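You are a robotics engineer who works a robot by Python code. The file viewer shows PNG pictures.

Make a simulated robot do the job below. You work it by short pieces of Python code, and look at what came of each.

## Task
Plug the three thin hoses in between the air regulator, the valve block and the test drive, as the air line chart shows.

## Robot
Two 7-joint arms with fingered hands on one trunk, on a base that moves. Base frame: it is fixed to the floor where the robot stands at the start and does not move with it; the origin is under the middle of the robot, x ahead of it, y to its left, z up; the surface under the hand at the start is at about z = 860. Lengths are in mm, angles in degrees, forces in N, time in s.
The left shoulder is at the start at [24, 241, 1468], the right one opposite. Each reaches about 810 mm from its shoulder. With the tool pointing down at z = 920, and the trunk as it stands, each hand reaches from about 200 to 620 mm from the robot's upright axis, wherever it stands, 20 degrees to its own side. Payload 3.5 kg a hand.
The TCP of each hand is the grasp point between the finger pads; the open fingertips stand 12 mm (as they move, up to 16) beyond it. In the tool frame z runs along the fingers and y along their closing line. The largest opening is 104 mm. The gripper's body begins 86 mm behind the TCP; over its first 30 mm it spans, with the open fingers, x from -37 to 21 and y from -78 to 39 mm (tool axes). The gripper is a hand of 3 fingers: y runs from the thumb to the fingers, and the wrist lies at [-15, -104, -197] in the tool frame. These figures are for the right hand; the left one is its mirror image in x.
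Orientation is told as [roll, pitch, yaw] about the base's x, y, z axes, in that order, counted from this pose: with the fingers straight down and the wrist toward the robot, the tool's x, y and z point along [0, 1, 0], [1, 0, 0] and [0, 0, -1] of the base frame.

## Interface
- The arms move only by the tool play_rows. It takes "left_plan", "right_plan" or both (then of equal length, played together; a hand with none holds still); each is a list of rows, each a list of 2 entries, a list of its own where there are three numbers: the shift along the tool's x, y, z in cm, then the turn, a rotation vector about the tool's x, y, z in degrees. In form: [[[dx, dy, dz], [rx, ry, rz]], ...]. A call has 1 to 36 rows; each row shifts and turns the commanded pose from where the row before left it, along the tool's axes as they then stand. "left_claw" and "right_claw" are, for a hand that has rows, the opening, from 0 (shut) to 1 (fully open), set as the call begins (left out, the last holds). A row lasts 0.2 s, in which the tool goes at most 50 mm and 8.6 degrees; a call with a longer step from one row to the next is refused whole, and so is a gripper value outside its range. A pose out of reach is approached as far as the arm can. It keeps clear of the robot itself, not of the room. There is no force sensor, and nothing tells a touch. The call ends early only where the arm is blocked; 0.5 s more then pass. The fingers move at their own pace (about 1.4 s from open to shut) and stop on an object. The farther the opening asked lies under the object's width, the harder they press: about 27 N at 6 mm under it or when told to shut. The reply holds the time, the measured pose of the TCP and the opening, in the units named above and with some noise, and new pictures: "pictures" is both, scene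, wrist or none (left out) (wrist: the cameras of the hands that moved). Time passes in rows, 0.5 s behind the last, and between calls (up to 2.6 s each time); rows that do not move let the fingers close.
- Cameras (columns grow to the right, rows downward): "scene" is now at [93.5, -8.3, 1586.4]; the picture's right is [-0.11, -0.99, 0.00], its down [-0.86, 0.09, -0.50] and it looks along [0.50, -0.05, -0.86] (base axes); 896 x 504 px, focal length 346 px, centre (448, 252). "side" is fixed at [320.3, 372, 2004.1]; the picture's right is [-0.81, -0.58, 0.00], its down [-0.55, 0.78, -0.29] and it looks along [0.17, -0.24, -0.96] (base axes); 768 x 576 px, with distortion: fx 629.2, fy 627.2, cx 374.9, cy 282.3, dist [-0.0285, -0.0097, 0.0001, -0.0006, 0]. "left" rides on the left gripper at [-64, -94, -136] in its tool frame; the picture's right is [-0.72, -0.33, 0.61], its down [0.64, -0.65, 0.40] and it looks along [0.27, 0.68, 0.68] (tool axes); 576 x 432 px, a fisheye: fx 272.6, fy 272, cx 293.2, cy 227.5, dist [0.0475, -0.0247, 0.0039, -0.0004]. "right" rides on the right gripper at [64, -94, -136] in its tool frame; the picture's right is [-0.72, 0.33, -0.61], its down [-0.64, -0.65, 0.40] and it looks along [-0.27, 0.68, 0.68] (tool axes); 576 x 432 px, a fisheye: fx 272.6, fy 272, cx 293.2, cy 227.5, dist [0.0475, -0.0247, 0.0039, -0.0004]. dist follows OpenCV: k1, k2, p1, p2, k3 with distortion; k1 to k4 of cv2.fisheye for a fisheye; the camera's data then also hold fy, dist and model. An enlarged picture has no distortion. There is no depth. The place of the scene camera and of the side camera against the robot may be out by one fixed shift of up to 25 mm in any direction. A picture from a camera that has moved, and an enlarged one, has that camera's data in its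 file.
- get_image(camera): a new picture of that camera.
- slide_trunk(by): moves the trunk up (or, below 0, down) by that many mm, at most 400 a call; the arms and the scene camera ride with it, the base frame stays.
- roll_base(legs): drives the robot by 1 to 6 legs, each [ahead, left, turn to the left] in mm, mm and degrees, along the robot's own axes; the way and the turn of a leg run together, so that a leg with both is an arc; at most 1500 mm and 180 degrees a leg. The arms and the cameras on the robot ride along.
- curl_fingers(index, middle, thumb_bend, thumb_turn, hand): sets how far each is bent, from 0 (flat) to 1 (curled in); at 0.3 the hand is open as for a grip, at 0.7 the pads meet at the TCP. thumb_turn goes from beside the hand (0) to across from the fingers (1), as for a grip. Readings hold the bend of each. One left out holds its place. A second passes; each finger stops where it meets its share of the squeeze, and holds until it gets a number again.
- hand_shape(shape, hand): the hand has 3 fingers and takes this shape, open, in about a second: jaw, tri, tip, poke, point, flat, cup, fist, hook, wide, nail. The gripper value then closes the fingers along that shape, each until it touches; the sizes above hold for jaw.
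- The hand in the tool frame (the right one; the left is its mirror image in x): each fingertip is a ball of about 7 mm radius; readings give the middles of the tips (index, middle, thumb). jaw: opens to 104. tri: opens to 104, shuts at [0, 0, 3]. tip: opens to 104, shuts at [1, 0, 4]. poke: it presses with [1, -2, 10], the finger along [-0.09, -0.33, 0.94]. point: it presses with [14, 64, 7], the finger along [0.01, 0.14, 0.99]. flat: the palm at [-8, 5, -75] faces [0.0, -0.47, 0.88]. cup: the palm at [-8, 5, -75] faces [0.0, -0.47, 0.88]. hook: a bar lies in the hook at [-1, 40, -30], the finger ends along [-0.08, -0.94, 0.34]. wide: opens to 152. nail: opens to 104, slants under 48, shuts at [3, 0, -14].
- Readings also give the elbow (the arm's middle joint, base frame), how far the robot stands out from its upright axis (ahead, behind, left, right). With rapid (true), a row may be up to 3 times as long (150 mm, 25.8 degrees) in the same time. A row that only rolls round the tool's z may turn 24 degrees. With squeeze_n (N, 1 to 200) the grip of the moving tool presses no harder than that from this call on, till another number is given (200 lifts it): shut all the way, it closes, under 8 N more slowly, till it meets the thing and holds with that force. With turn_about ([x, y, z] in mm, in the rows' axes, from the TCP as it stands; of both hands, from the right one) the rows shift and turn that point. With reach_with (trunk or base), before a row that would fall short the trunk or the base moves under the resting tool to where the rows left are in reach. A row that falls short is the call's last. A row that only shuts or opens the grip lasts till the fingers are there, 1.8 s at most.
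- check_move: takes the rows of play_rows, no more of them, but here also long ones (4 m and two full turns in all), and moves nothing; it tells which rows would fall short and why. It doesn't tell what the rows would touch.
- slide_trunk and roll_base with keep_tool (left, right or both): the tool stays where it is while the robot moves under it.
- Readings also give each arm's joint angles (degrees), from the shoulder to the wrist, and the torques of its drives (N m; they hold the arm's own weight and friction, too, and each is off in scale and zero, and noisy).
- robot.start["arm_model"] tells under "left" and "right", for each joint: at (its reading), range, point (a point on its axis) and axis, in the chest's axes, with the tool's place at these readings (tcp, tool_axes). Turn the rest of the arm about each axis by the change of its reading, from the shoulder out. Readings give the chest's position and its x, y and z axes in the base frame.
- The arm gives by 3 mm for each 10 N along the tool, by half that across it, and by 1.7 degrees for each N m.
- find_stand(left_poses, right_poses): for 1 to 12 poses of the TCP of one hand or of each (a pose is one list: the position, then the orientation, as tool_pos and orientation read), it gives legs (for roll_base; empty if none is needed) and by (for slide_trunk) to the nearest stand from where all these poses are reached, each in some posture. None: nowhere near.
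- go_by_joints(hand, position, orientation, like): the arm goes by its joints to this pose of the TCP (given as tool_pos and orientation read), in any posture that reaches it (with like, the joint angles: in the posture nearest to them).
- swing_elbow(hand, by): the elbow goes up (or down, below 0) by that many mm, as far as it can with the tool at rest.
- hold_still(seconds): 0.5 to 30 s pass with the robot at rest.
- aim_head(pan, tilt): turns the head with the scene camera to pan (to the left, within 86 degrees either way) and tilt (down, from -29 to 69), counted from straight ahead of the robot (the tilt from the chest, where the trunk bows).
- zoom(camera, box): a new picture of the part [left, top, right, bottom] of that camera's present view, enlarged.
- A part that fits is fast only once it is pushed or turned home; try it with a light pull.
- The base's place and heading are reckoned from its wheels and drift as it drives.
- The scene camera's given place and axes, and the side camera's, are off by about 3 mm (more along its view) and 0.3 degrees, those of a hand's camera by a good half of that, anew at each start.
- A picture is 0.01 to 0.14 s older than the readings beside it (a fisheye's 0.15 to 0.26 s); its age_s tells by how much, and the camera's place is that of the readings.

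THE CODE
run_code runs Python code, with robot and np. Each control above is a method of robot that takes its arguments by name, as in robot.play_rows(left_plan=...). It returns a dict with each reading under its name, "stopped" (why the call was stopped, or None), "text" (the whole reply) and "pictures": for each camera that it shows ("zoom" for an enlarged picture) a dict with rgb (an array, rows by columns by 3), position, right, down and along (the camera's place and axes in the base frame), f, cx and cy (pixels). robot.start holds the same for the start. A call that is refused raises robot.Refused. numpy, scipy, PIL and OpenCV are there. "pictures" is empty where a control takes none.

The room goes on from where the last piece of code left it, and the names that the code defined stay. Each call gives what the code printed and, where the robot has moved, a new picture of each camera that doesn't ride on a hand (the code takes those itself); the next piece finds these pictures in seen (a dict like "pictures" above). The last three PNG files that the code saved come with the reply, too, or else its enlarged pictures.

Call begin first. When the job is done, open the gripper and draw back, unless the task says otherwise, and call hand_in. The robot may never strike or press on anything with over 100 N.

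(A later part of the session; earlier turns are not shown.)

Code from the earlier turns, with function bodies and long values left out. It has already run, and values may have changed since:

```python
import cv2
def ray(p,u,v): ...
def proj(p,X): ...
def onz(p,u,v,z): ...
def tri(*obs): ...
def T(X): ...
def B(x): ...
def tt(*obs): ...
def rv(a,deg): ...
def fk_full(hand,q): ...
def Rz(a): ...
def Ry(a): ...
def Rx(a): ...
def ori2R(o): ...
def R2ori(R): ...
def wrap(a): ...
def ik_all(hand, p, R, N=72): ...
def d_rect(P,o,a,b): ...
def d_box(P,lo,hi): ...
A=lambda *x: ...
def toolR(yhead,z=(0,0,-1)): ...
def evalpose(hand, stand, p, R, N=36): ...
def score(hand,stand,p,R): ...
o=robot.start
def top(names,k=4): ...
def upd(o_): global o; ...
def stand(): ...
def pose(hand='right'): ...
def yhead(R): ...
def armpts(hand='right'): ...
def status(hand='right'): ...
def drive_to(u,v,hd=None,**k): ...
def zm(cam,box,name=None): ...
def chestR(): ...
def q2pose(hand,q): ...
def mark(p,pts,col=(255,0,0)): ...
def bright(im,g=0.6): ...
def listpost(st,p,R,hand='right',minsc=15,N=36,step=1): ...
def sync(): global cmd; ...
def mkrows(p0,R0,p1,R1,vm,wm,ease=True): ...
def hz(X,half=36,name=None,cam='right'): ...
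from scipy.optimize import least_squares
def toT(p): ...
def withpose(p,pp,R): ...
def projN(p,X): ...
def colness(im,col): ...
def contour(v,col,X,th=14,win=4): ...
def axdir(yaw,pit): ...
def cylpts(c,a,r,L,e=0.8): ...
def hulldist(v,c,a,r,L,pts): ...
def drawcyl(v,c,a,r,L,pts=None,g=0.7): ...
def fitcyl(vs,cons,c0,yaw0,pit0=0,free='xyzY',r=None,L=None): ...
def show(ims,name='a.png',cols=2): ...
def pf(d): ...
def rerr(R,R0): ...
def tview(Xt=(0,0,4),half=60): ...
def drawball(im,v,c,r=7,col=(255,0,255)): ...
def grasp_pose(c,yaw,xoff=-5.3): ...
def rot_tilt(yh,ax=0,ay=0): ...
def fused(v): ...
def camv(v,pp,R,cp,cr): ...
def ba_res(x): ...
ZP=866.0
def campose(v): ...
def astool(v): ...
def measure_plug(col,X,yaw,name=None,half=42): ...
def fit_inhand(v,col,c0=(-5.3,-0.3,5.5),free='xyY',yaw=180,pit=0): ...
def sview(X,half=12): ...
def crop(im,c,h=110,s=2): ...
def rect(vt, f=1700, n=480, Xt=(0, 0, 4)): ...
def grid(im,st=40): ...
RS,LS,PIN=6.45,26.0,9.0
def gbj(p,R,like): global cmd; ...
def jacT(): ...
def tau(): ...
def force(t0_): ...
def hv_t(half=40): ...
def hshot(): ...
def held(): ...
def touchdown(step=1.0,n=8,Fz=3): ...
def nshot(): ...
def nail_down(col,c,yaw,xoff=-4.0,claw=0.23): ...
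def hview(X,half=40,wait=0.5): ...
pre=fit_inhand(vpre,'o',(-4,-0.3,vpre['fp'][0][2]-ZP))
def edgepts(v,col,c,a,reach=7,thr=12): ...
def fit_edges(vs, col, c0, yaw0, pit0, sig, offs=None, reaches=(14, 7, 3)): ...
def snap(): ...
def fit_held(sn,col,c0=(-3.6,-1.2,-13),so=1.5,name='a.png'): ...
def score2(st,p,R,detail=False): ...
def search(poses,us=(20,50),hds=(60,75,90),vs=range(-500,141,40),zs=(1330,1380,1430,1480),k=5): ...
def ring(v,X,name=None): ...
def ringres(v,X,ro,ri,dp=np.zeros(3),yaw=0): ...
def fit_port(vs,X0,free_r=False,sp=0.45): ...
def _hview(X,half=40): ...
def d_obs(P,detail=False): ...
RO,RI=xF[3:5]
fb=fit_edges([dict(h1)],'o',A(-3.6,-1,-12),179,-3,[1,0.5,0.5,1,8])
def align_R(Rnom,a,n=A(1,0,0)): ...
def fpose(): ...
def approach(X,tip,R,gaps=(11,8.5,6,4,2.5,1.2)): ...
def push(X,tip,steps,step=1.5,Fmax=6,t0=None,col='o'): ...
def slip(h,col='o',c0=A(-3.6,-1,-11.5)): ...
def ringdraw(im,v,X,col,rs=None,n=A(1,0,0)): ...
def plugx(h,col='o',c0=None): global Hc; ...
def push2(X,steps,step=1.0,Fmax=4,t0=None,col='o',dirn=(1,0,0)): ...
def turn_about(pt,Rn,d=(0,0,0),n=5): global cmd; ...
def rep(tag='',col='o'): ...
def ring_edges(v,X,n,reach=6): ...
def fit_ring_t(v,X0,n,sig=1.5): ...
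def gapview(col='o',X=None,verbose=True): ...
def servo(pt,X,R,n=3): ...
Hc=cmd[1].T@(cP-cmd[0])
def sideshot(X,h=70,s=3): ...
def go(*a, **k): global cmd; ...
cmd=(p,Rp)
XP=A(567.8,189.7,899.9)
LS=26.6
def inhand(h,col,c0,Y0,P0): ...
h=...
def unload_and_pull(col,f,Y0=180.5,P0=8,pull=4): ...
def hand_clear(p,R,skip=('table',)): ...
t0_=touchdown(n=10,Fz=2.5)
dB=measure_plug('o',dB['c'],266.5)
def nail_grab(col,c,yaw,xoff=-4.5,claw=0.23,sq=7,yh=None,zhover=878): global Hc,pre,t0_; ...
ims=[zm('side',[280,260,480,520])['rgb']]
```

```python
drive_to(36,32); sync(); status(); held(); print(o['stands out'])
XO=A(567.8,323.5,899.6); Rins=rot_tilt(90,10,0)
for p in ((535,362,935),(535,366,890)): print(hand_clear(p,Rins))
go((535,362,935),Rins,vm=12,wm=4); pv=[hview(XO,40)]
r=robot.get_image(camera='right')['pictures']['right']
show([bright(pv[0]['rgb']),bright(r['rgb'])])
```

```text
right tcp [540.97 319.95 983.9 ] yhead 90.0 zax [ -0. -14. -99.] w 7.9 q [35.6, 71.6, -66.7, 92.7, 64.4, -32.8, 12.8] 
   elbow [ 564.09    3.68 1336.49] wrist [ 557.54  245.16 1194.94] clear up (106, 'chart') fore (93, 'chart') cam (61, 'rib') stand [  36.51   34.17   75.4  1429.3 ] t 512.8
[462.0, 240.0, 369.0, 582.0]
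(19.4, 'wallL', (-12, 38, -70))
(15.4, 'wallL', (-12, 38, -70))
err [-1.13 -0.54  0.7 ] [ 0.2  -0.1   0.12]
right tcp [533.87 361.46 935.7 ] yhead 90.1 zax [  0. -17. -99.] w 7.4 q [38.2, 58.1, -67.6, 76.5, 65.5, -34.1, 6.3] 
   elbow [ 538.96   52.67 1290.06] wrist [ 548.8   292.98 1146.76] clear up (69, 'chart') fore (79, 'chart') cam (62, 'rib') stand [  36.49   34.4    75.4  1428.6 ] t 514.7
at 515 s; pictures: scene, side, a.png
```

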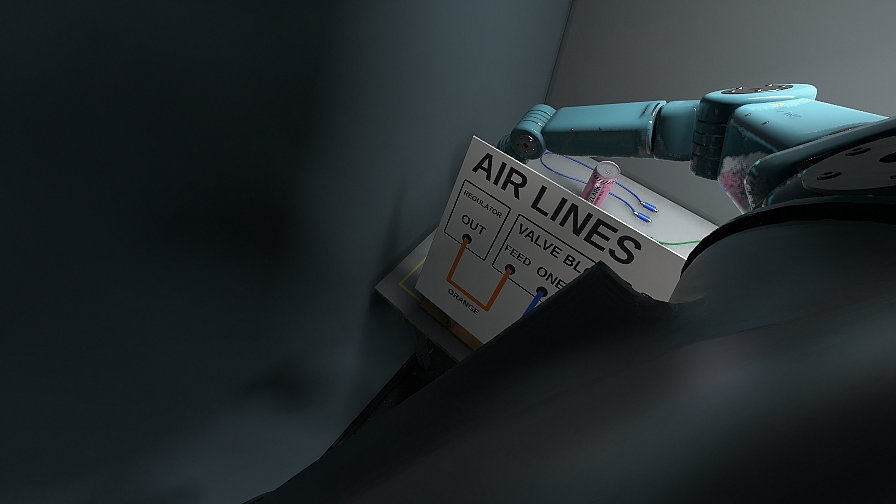

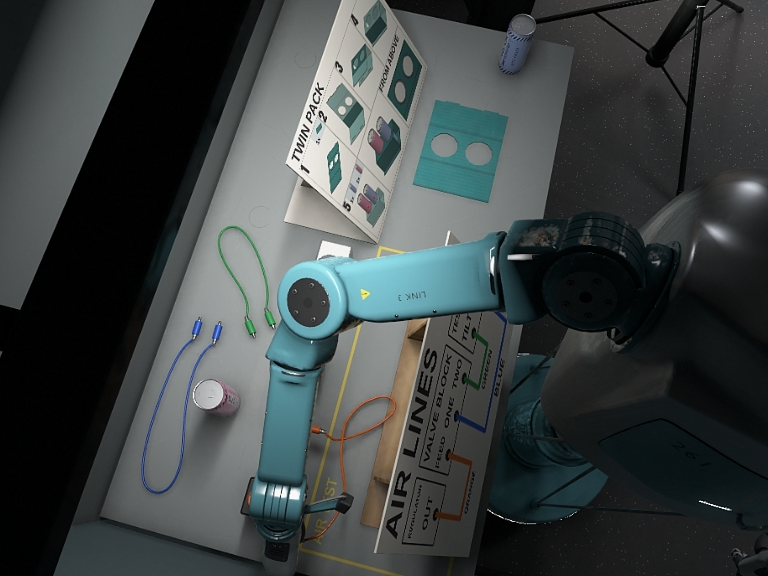

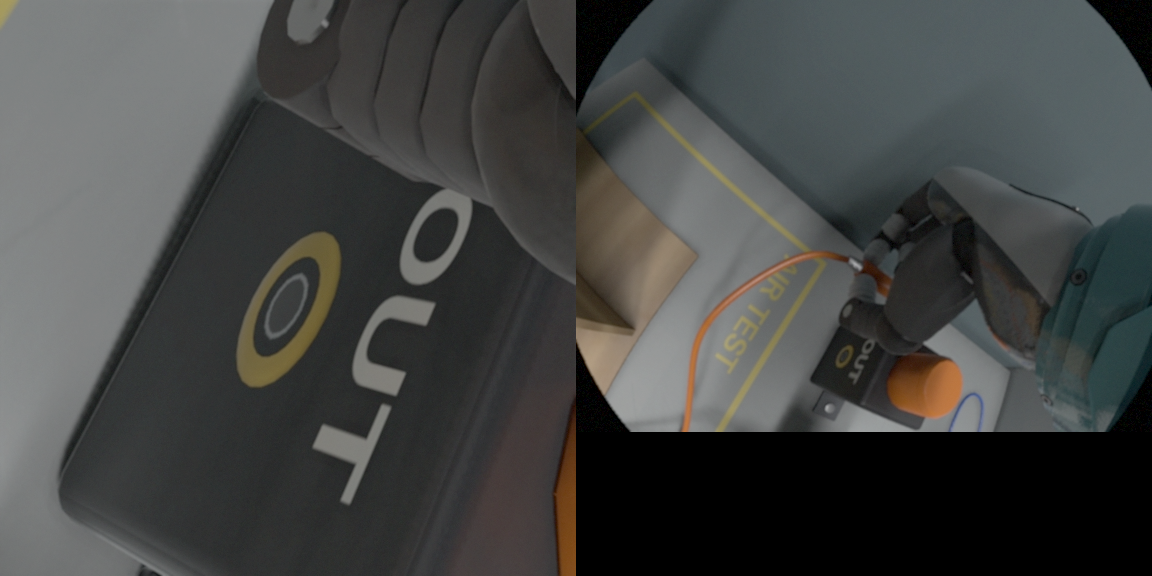

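```python
ZPORT=899.7
def fit_port2(vs,X0,sp=0.45):
    def res(x):
        out=[]
        for i,v in enumerate(vs):
            e=ringres(v,x[:3],x[3],x[4],x[5+3*i:8+3*i]); out.append(np.sign(e)*np.sqrt(np.log1p((e/FS_)**2))*FS_*0.3)
        return np.concatenate(out+[x[5:]/sp,(x[3:5]-A(RO,RI))/0.06,[(x[2]-ZPORT)/0.4]])
    x=np.r_[X0,RO,RI,np.zeros(3*len(vs))]
    for FS_ in (30,3,1.5): sol=least_squares(res,x,max_nfev=30); x=sol.x
    print('port',x[:3],'r',x[3:5],'dp',x[5:]); ims=[]
    for i,v in enumerate(vs):
        q=dict(v); q['position']=v['position']+x[5+3*i:8+3*i]; im=bright(v['rgb'],0.6).copy(); ringdraw(im,q,x[:3],(255,0,255),x[3:5]); ims.append(crop(im,projN(q,x[:3]),130,1.3))
    return x[:3].copy(),ims
for p in ((538,355,925),(534,356,908),(540,350,915)):
    go(p,Rins,vm=10,quiet=True); pv.append(hview(XO,40))
pv=[ring(v,XO) for v in pv]; XO,ims=fit_port2(pv,XO)
go((530,XO[1],890),Rins,vm=10,hold=2); held()
h=nshot(); fa=fit_edges([dict(h)],'o',Hc,180,-2,[3,3,3,8,8]); fb=fit_edges([dict(h)],'o',A(-4.3,-1.3,-12.6),180,-1,[2,0.5,0.5,1,6])
show(ims,cols=4); show(fb['ims'],'b.png')
```

```text
port [569.5  319.34 899.71] r [9.26 6.19] dp [-0.13  0.4   0.    0.04 -0.19 -0.12  0.42  0.12  0.11 -0.34 -0.33  0.  ]
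Traceback (most recent call last):
  File "code91", line 17, in <module>
    pv=[ring(v,XO) for v in pv]; XO,ims=fit_port2(pv,XO)
                                        ~~~~~~~~~^^^^^^^
  File "code91", line 13, in fit_port2
    q=dict(v); q['position']=v['position']+x[5+3*i:8+3*i]; im=bright(v['rgb'],0.6).copy(); ringdraw(im,q,x[:3],(255,0,255),x[3:5]); ims.append(crop(im,projN(q,x[:3]),130,1.3))
                                                                                           ~~~~~~~~^^^^^^^^^^^^^^^^^^^^^^^^^^^^^^^
  File "code61", line 4, in ringdraw
    for r0 in (rs or (RO,RI)): cv2.polylines(im,[np.round(projN(v,X+r0*(np.cos(t)[:,None]*b+np.sin(t)[:,None]*c))*16).astype(np.int32)],True,col,1,cv2.LINE_AA,4)
               ^^^^^^^^^^^^^
ValueError: The truth value of an array with more than one element is ambiguous. Use a.any() or a.all()
at 520 s; pictures: scene, side, 854_zoom.png, 857_zoom.png, 860_zoom.png
```

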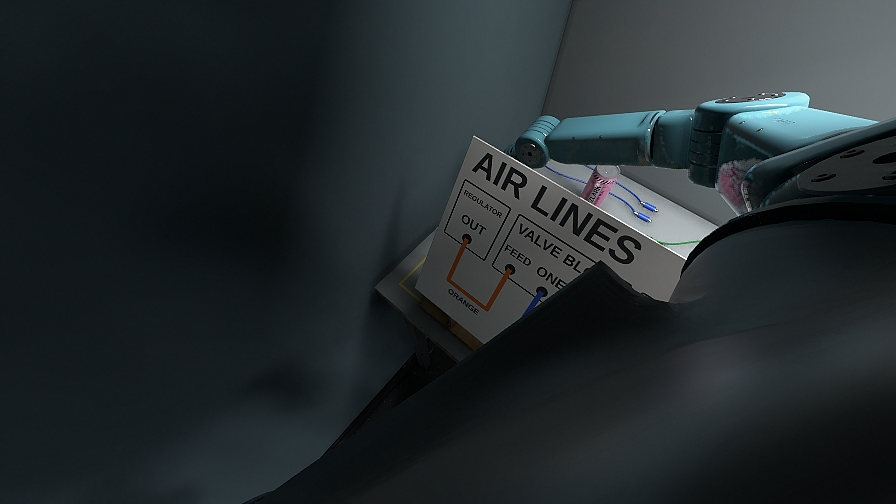

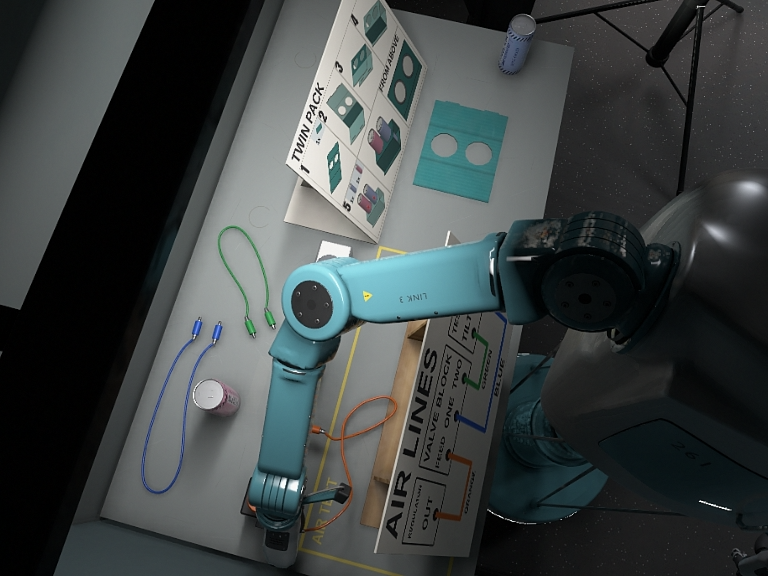

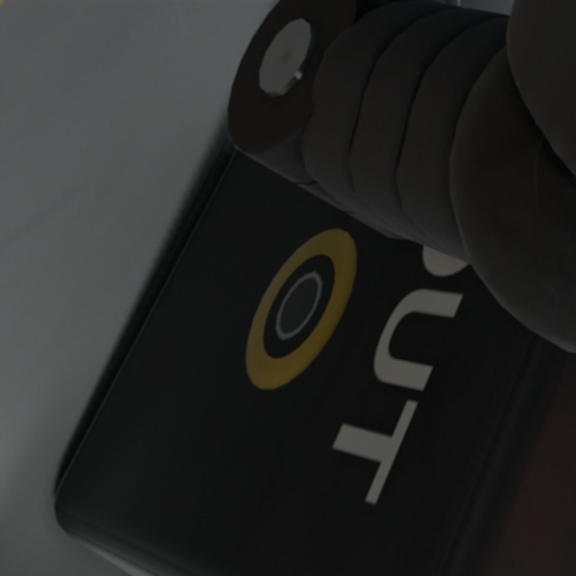

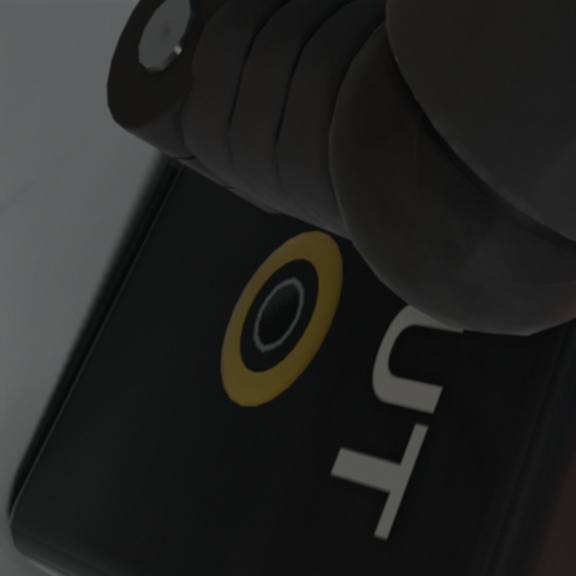

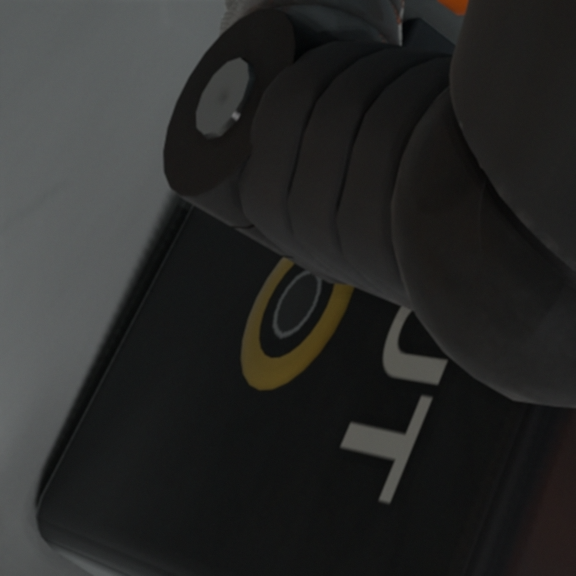

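```python
_rd=ringdraw
def ringdraw(im,v,X,col,rs=None,n=A(1,0,0)): _rd(im,v,X,col,None if rs is None else tuple(rs),n)
XO,ims=fit_port2(pv[:3],XO)
go((530,XO[1],890),Rins,vm=10,hold=2); held()
h=nshot(); fa=fit_edges([dict(h)],'o',Hc,180,-2,[3,3,3,8,8]); fb=fit_edges([dict(h)],'o',A(-4.3,-1.3,-12.6),180,-1,[2,0.5,0.5,1,6])
show(ims+[cv2.resize(fb['ims'][0],(400,400))],cols=4)
```

```text
port [569.34 319.2  899.75] r [9.28 6.19] dp [-0.23  0.29 -0.03 -0.07 -0.3  -0.13  0.31  0.01  0.09]
err [ 0.93  0.05 -0.7 ] [-0.    0.2   0.07]
right tcp [530.93 319.24 889.3 ] yhead 90.1 zax [ -0. -17. -98.] w 7.9 q [30.8, 58.6, -68.0, 75.5, 63.3, -26.5, 7.1] 
   elbow [ 535.51   32.94 1277.61] wrist [ 546.45  250.88 1102.22] clear up (60, 'chart') fore (74, 'chart') cam (35, 'rib') stand [  36.49   34.4    75.4  1428.6 ] t 521.3
c [ -5.26  -0.26 -10.58] Y 181.0 P -3.9 tip [-27.5   -0.65 -12.1 ] sd [0.25 0.39 0.49 1.66 2.16] n [181] med [0.26]
c [ -4.68  -1.27 -11.85] Y 179.9 P -2.6 tip [-26.96  -1.22 -12.85] sd [0.16 0.24 0.31 0.75 1.01] n [183] med [0.47]
at 521 s; pictures: scene, side, a.png
```

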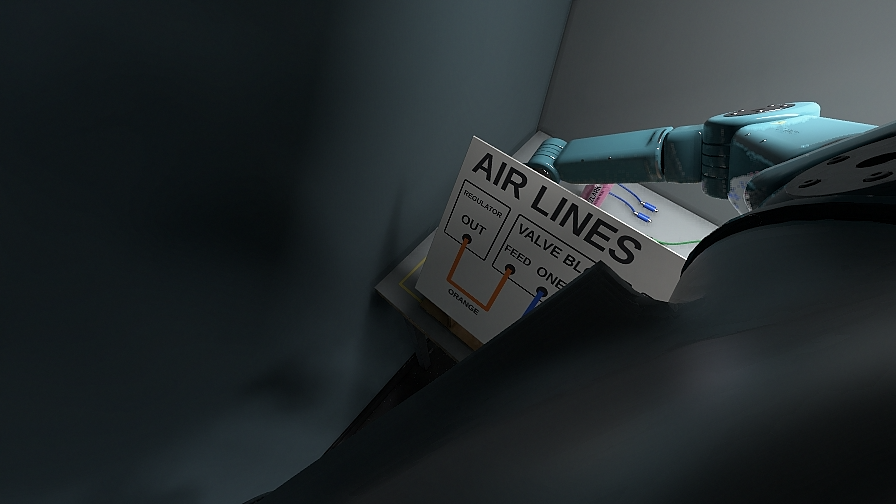

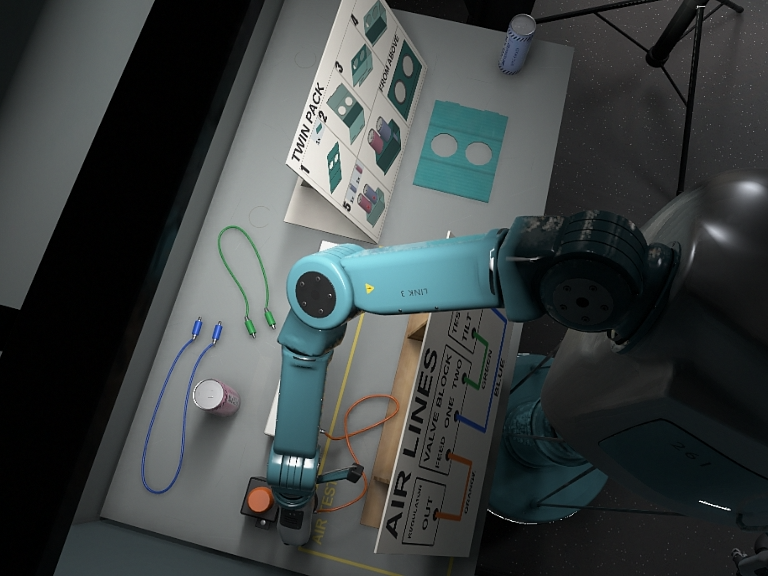

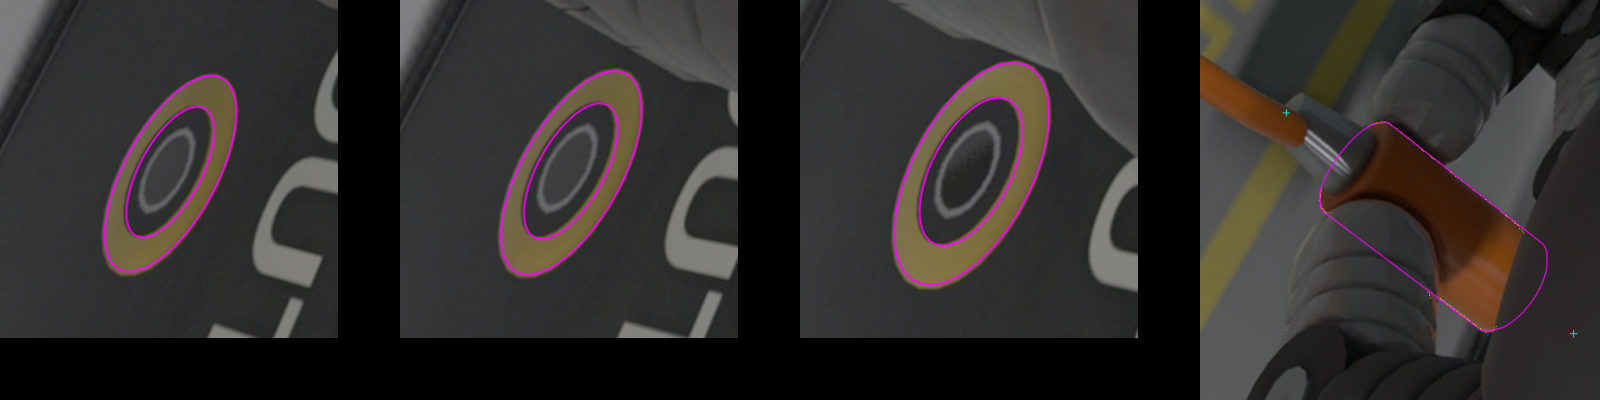

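```python
def stage1(X,col,f,Rnom,Y=None,P=None):
    global t0_,Hc,XP
    XP=X; Hc=f['c'].copy(); a=axdir(f['Y'] if Y is None else Y,f['P'] if P is None else P); tip=f['c']+a*(LS/2+PIN); R=align_R(Rnom,a)
    approach(X,tip,R,gaps=(9,7,5,3.5,2.2))
    t0_,out=push2(X,8,1.3,3.2,col=col); return out
def stage1b(X,col):
    go(claw=0.0,squeeze_n=12,hold=3,quiet=True); print('w',o['right_gripper_width'])
    out=[]
    for k in range(7):
        go(d=(1.8,0,0),vm=3,quiet=True,lim=25); p,Rm=fpose(); F=force(t0_); h=nshot(); f=plugx(h,col); out.append(h)
        print('tip',p+Rm@f['tip']-X,'F',F,'c',f['c'],'Y %.1f P %.1f'%(f['Y'],f['P']),'w',o['right_gripper_width'])
        if F[0]<-10.5 or f['c'][0]>-0.5 or o['right_gripper_width']<4: break
    return out
out=stage1(XO,'o',fb,Rins,P=-2)
show([cv2.resize(grid(bright(s_['rgb'])),(400,400)) for s_ in out[-4:]],cols=4)
```

```text
gap 9 tip err [0.4  0.02 0.18] bias [0.4  0.02 0.18]
gap 7 tip err [0.98 0.65 1.27] bias [0.89 0.34 0.81]
gap 5 tip err [-0.09 -0.08  0.14] bias [0.85 0.31 0.87]
gap 3.5 tip err [-0.42  0.61  0.25] bias [0.68 0.55 0.97]
gap 2.2 tip err [ 0.72 -0.7   0.16] bias [0.97 0.28 1.03]
cmd -1.8 tip [-1.4   0.18  0.88] F [ 0.37 -0.6   0.59] slide -4.49 Y 180.9 P -3.1 w 7.8
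cmd -0.5 tip [-0.64 -1.33 -0.34] F [-0.22 -0.33 -0.03] slide -4.48 Y 180.8 P -3.0 w 7.8
cmd 0.8 tip [ 1.37 -0.64 -1.69] F [ 0.05  0.05 -0.56] slide -4.47 Y 180.7 P -2.8 w 7.8
cmd 1.9 tip [1.41 0.13 0.81] F [-1.55  0.09 -0.07] slide -4.24 Y 180.0 P -3.9 w 7.8
cmd 2.9 tip [ 1.84  0.66 -1.31] F [-3.04 -0.2   1.05] slide -3.93 Y 179.5 P -4.4 w 7.7
cmd 4.0 tip [ 2.31  1.05 -0.73] F [-3.77 -0.83  1.33] slide -3.77 Y 179.8 P -4.6 w 7.8
at 533 s; pictures: scene, side, a.png
```

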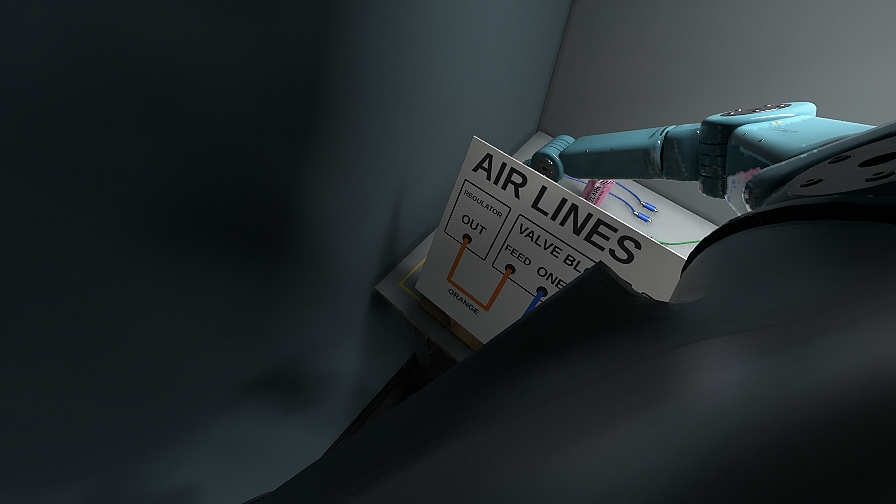

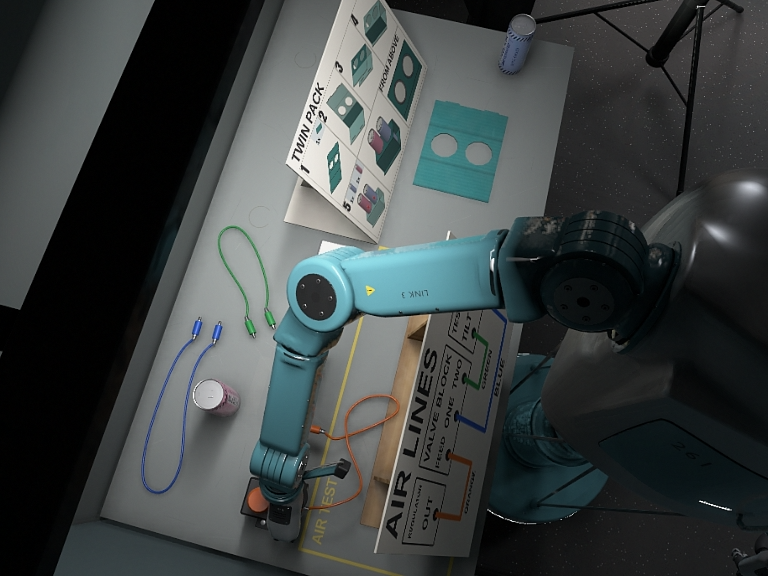

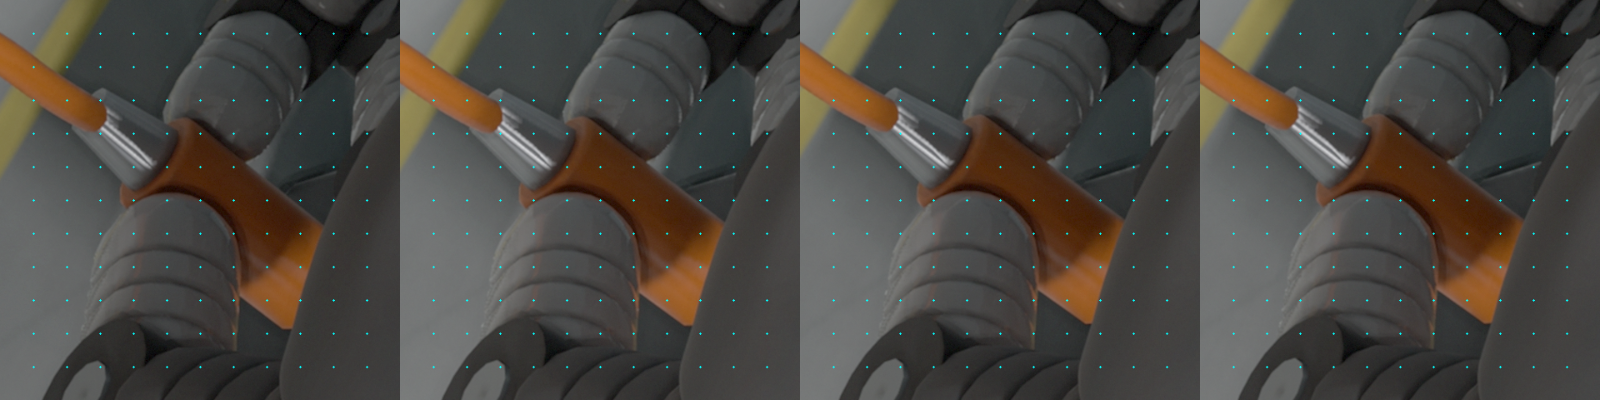

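```python
status()
out=stage1b(XO,'o')
print(out if not isinstance(out,(list,tuple)) else len(out))
```

```text
right tcp [545.22 318.72 886.5 ] yhead 89.9 zax [ -4. -17. -98.] w 7.8 q [31.4, 58.1, -68.0, 70.2, 76.1, -25.2, -5.2] 
   elbow [ 534.18   35.98 1277.03] wrist [ 567.57  248.89 1098.33] clear up (59, 'chart') fore (79, 'chart') cam (54, 'rib') stand [  36.49   34.4    75.4  1428.6 ] t 533.1
w 7.5
tip [ 2.92  0.16 -0.2 ] F [-5.5   0.01 -0.64] c [ -4.    -0.7  -12.04] Y 179.6 P -4.6 w 7.5
tip [ 4.72  0.77 -0.26] F [-7.11 -0.15  0.43] c [ -3.78  -0.69 -12.05] Y 179.4 P -4.6 w 7.5
tip [ 5.31  0.53 -0.71] F [-9.13  0.03 -0.29] c [ -3.13  -0.73 -12.11] Y 179.4 P -5.3 w 7.5
tip [4.7  0.7  0.08] F [-11.05   0.28  -1.25] c [ -2.74  -0.79 -12.05] Y 180.0 P -5.0 w 7.5
4
at 538 s; pictures: scene, side, 914_zoom.png, 918_zoom.png, 922_zoom.png
```

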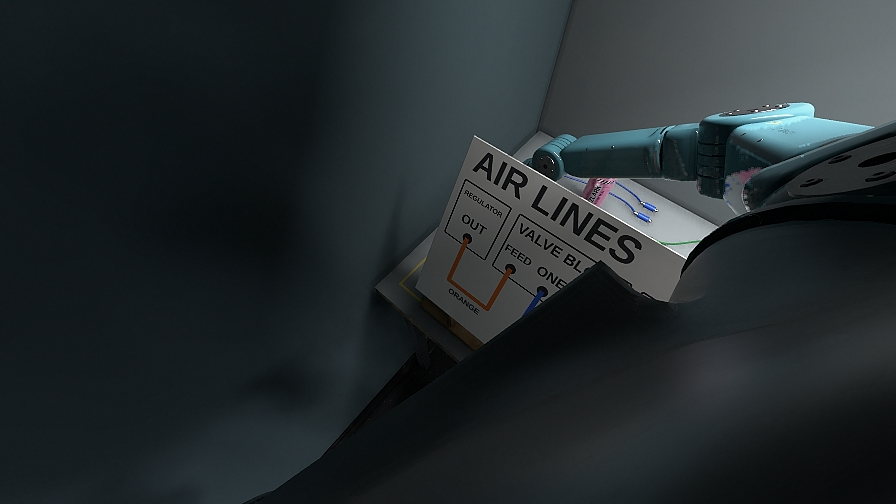

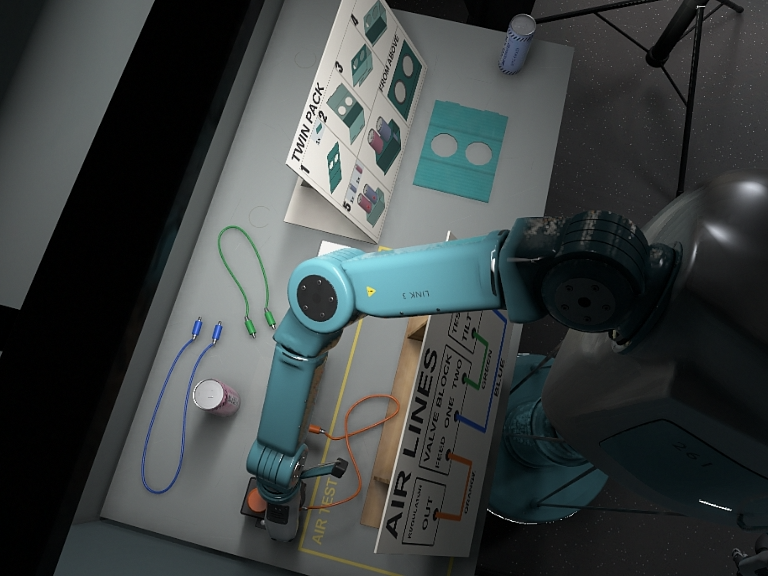

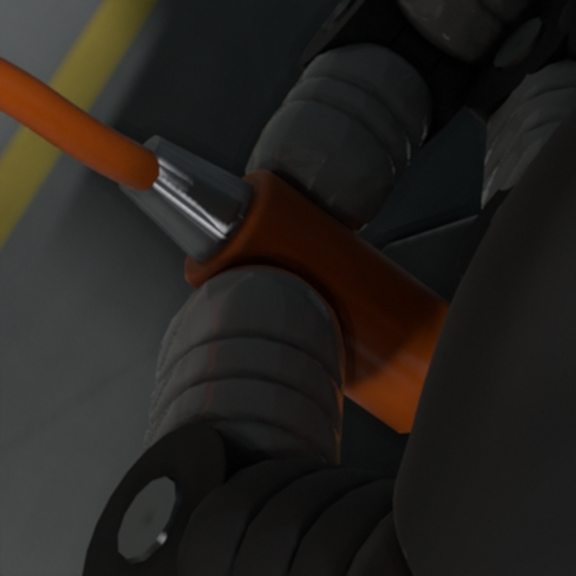

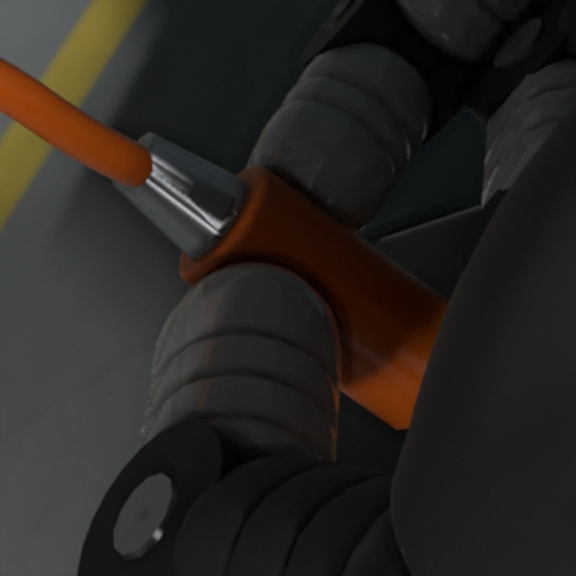

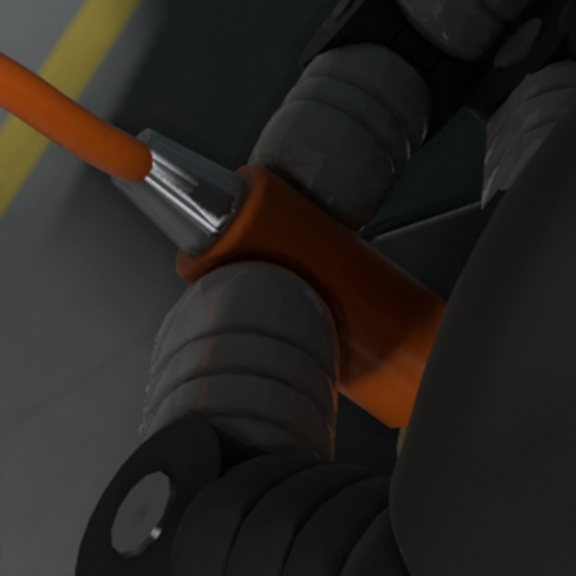

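```python
ims=[]
for k in range(6):
    F=force(t0_)
    if F[0]>-1.2: break
    go(d=(-min(3,max(1,-F[0]/1.8)),0,0),vm=3,quiet=True,lim=25,hold=1); print(force(t0_))
p,Rm=fpose(); h=nshot(); f=plugx(h,'o'); print('relaxed tip',p+Rm@f['tip']-XO,force(t0_),f['c']); ims.append(f['ims'][0])
go(d=(-1.2,0,0),vm=3,quiet=True,lim=25,hold=1)
p,Rm=fpose(); h=nshot(); f=plugx(h,'o'); print('pull tip',p+Rm@f['tip']-XO,force(t0_),f['c']); ims.append(f['ims'][0])
show(ims)
```

```text
[-6.78  1.49 -2.61]
[-2.44  1.13 -0.78]
[-0.64  0.92 -0.37]
relaxed tip [ 4.94  0.29 -0.29] [0.3  0.37 0.2 ] [ -4.2   -0.58 -12.06]
pull tip [ 5.27 -0.11  0.21] [ 2.26 -0.45  1.23] [ -4.74  -0.49 -12.03]
at 541 s; pictures: scene, side, a.png
```

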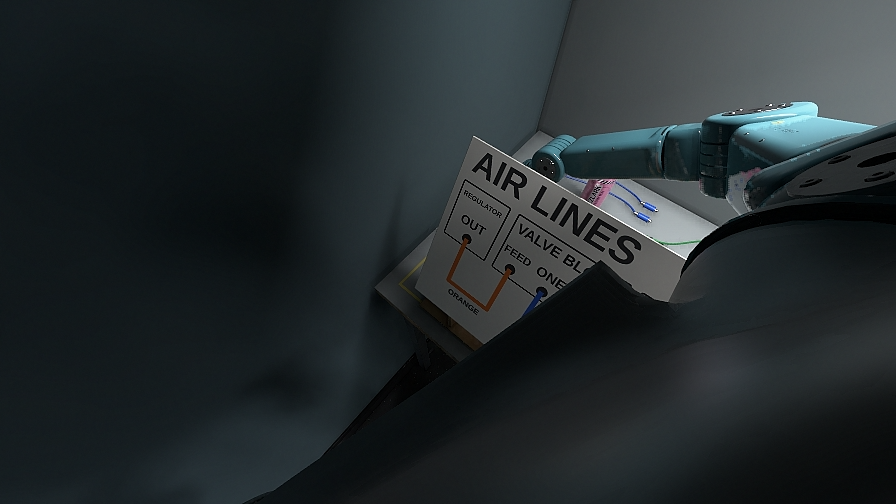

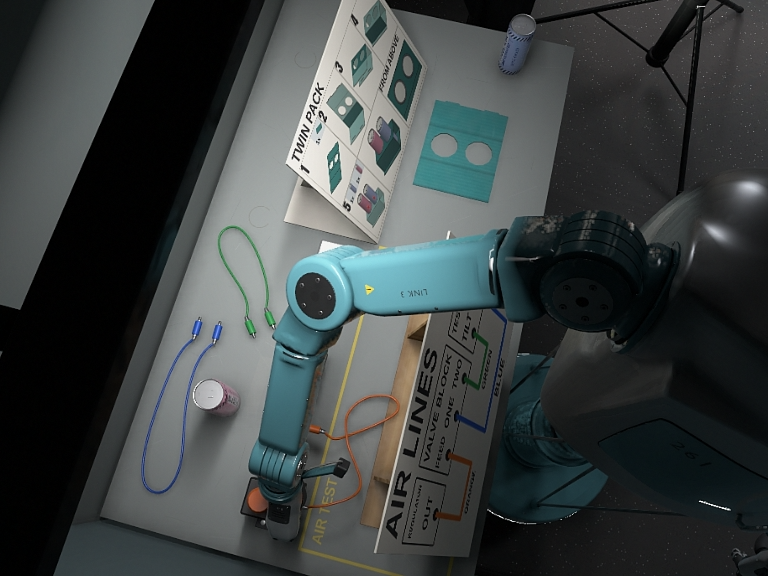

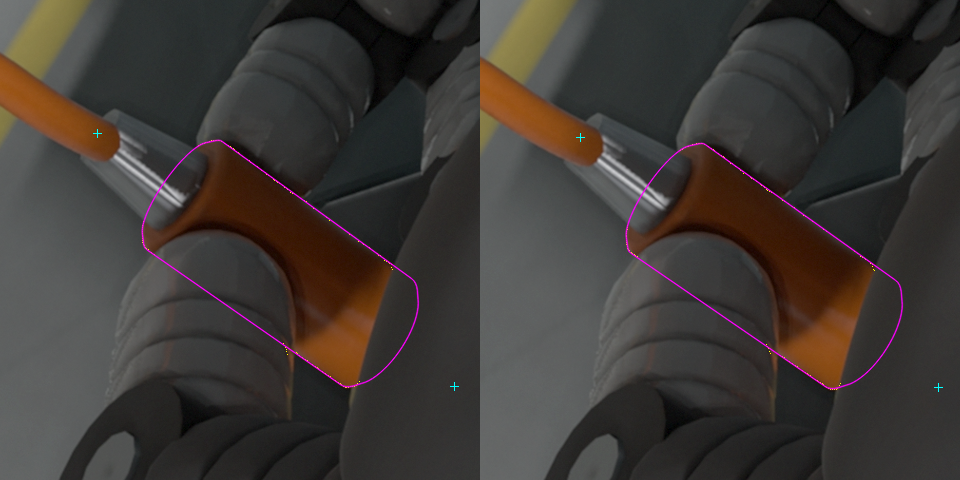

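```python
go(d=(1.2,0,0),vm=3,quiet=True,lim=25,hold=1); print(force(t0_))
go(claw=0.22,hold=4,quiet=True); h=nshot()
go(d=(-4,0,35),vm=6,quiet=True)
c0=XO-A(17,0,0)
vs=[hview(c0,40)]
go(d=(0,25,0),vm=10,quiet=True); vs.append(hview(c0,40))
go(d=(0,-45,-5),vm=10,quiet=True); vs.append(hview(c0,40))
fp_=fit_edges(vs,'o',c0,0,0,[3,3,3,8,8],offs=[4]*3,reaches=(20,14,10,7,3))
print(fp_['c']-XO, fp_['tip']-XO)
show([h['rgb']]+fp_['ims']); status()
```

```text
[ 0.79 -1.42  2.68]
c [553.41 318.52 898.12] Y 0.8 P 6.8 tip [575.55 318.83 900.75] sd [0.27 0.23 0.34 0.5  1.03] n [122, 129, 316] med [0.3, 1.02, 0.3]
[-15.93  -0.67  -1.63] [ 6.21 -0.37  1.  ]
right tcp [542.33 298.38 917.5 ] yhead 89.8 zax [ -4. -17. -98.] w 22.2 q [31.1, 66.1, -69.4, 82.0, 70.0, -25.6, 5.0] 
   elbow [ 552.87   11.67 1306.72] wrist [ 565.45  228.4  1129.92] clear up (84, 'chart') fore (94, 'chart') cam (55, 'rib') stand [  36.49   34.4    75.4  1428.9 ] t 549.3
at 549 s; pictures: scene, side, a.png
```

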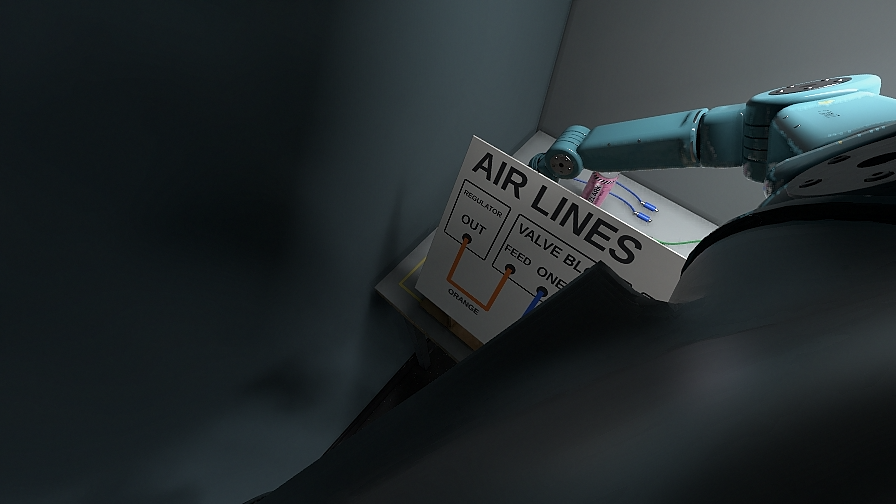

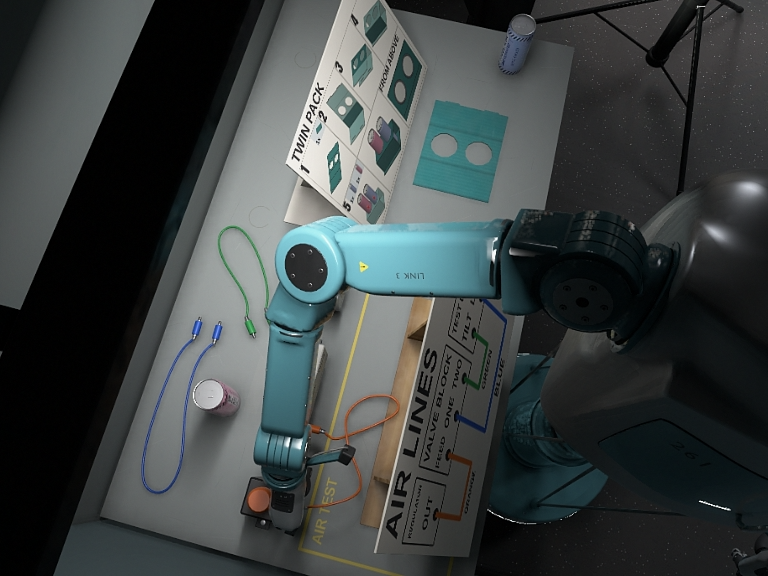

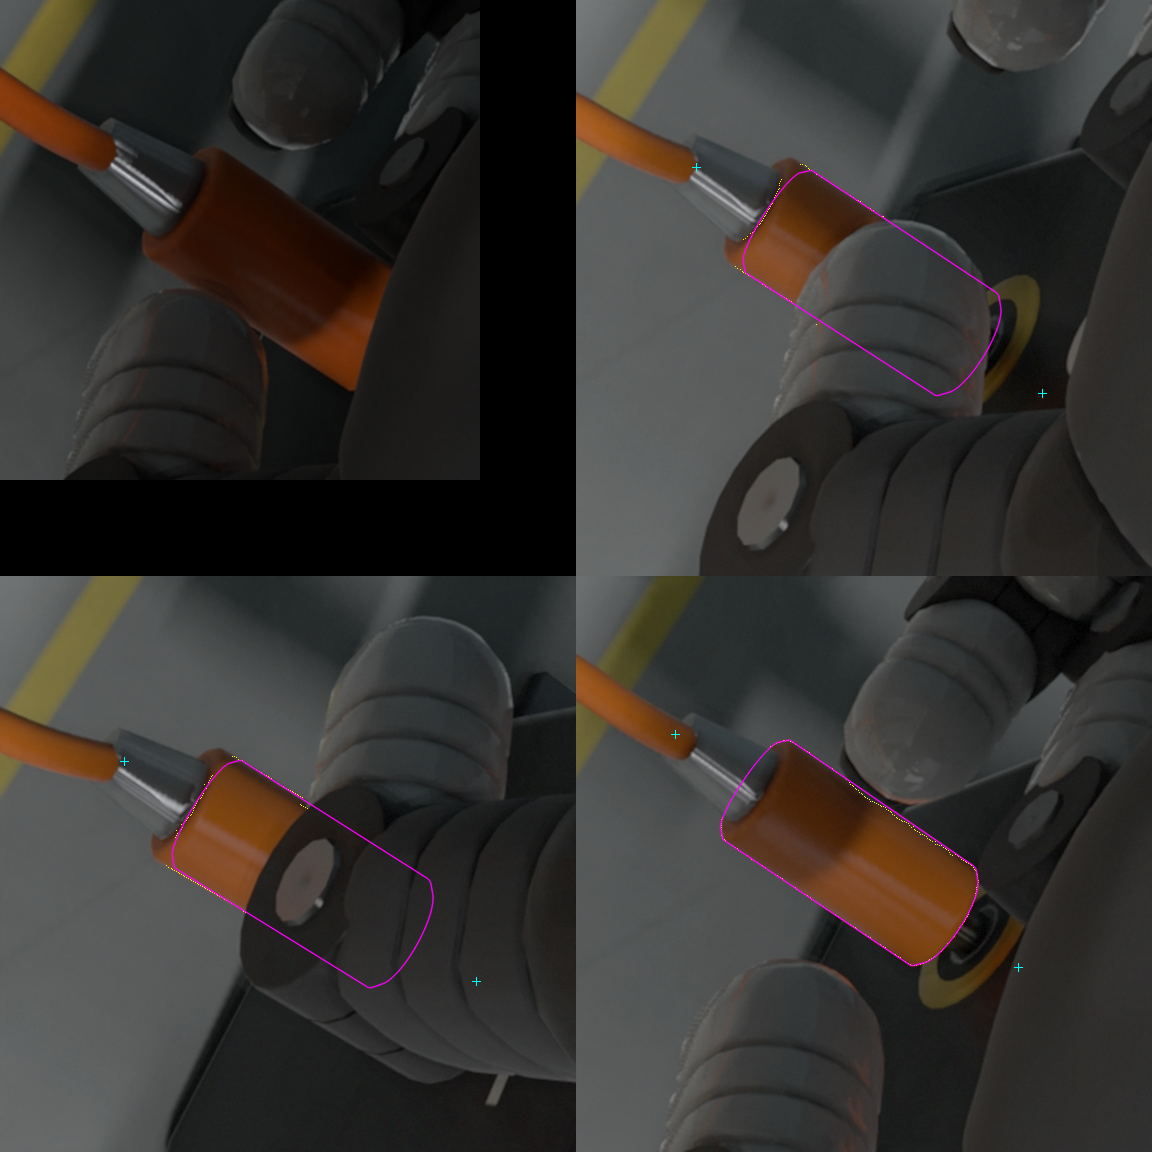

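```python
vs=[vs[2]]
go(d=(0,-14,-6),vm=10,quiet=True); vs.append(hview(c0,40))
go(d=(-12,14,0),vm=10,quiet=True); vs.append(hview(c0,40))
fp_=fit_edges(vs,'o',c0,0,3,[3,3,3,8,8],offs=[4]*3,reaches=(20,14,10,7,3))
print(fp_['c']-XO, fp_['tip']-XO)
show(fp_['ims'],cols=3); status()
```

```text
c [554.36 320.75 894.45] Y -4.1 P 16.0 tip [575.74 319.22 900.6 ] sd [0.33 0.32 0.48 0.68 1.2 ] n [326, 165, 160] med [0.88, 1.1, 0.33]
[-14.99   1.56  -5.3 ] [6.39 0.03 0.84]
right tcp [530.39 296.92 911.2 ] yhead 89.8 zax [ -4. -17. -98.] w 22.2 q [29.8, 65.1, -68.9, 83.0, 65.3, -25.5, 9.4] 
   elbow [ 550.29   11.92 1301.03] wrist [ 553.47  227.95 1122.97] clear up (80, 'chart') fore (87, 'chart') cam (43, 'rib') stand [  36.49   34.4    75.4  1428.9 ] t 552.2
at 552 s; pictures: scene, side, a.png
```

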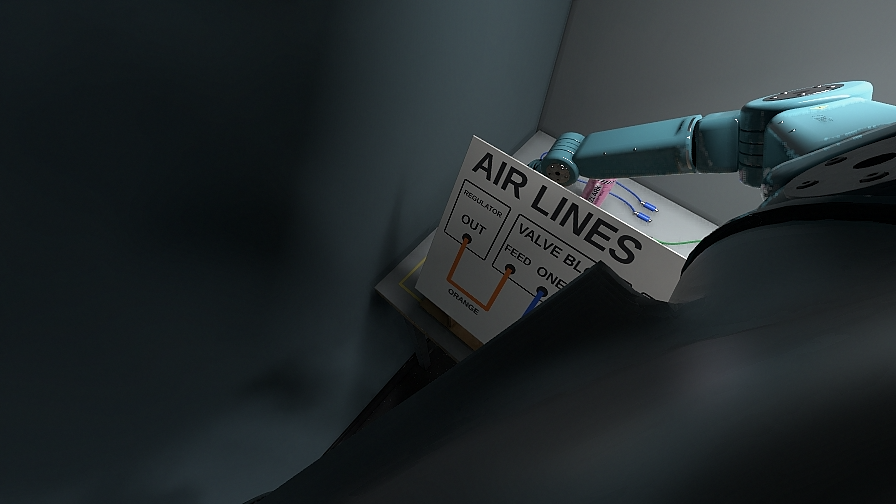

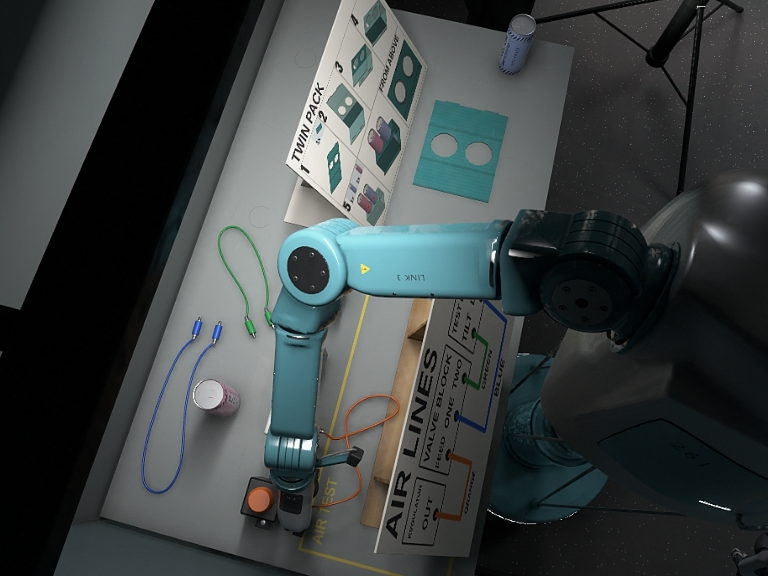

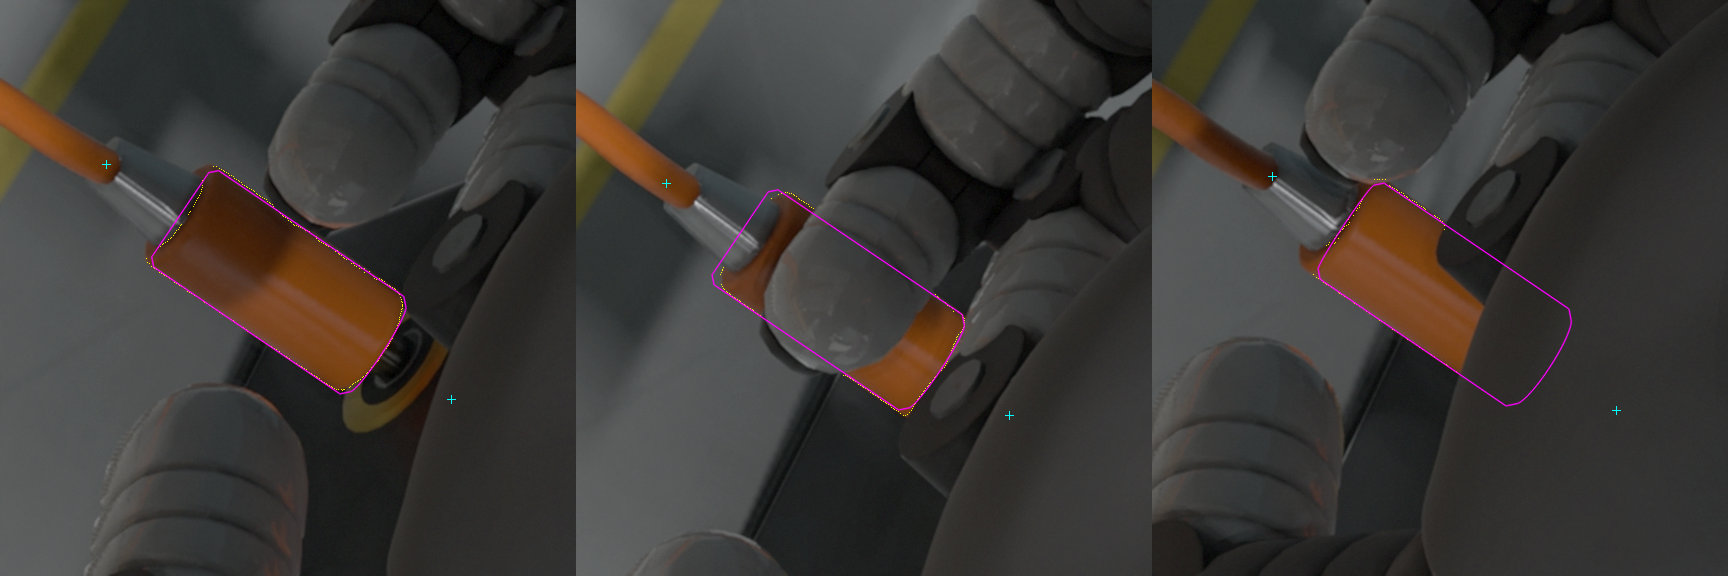

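```python
fh=inhand(h,'o',f['c'],180,-4); print('after release',fh['c'],fh['Y'],fh['P'],'held',f['c'],f['Y'],f['P'])
f1=fit_edges([vs[0]],'o',XO-A(17.3,0,0.5),0,2,[1,0.7,0.7,2,2],offs=[8],reaches=(10,7,3)); print(f1['c']-XO,f1['off'])
show(fh['ims']+f1['ims'])
```

```text
after release [ -4.82  -0.34 -11.18] 177.9358148502442 -5.670021325966497 held [ -4.74  -0.49 -12.03] 178.6110388964426 -5.034365151848227
c [552.21 319.54 898.36] Y 1.9 P 4.4 tip [574.43 320.28 900.08] sd [0.65 0.48 0.44 0.57 1.11] n [315] med [0.31]
[-17.13   0.35  -1.4 ] [[-4.45  2.82]]
at 552 s; pictures: a.png
```

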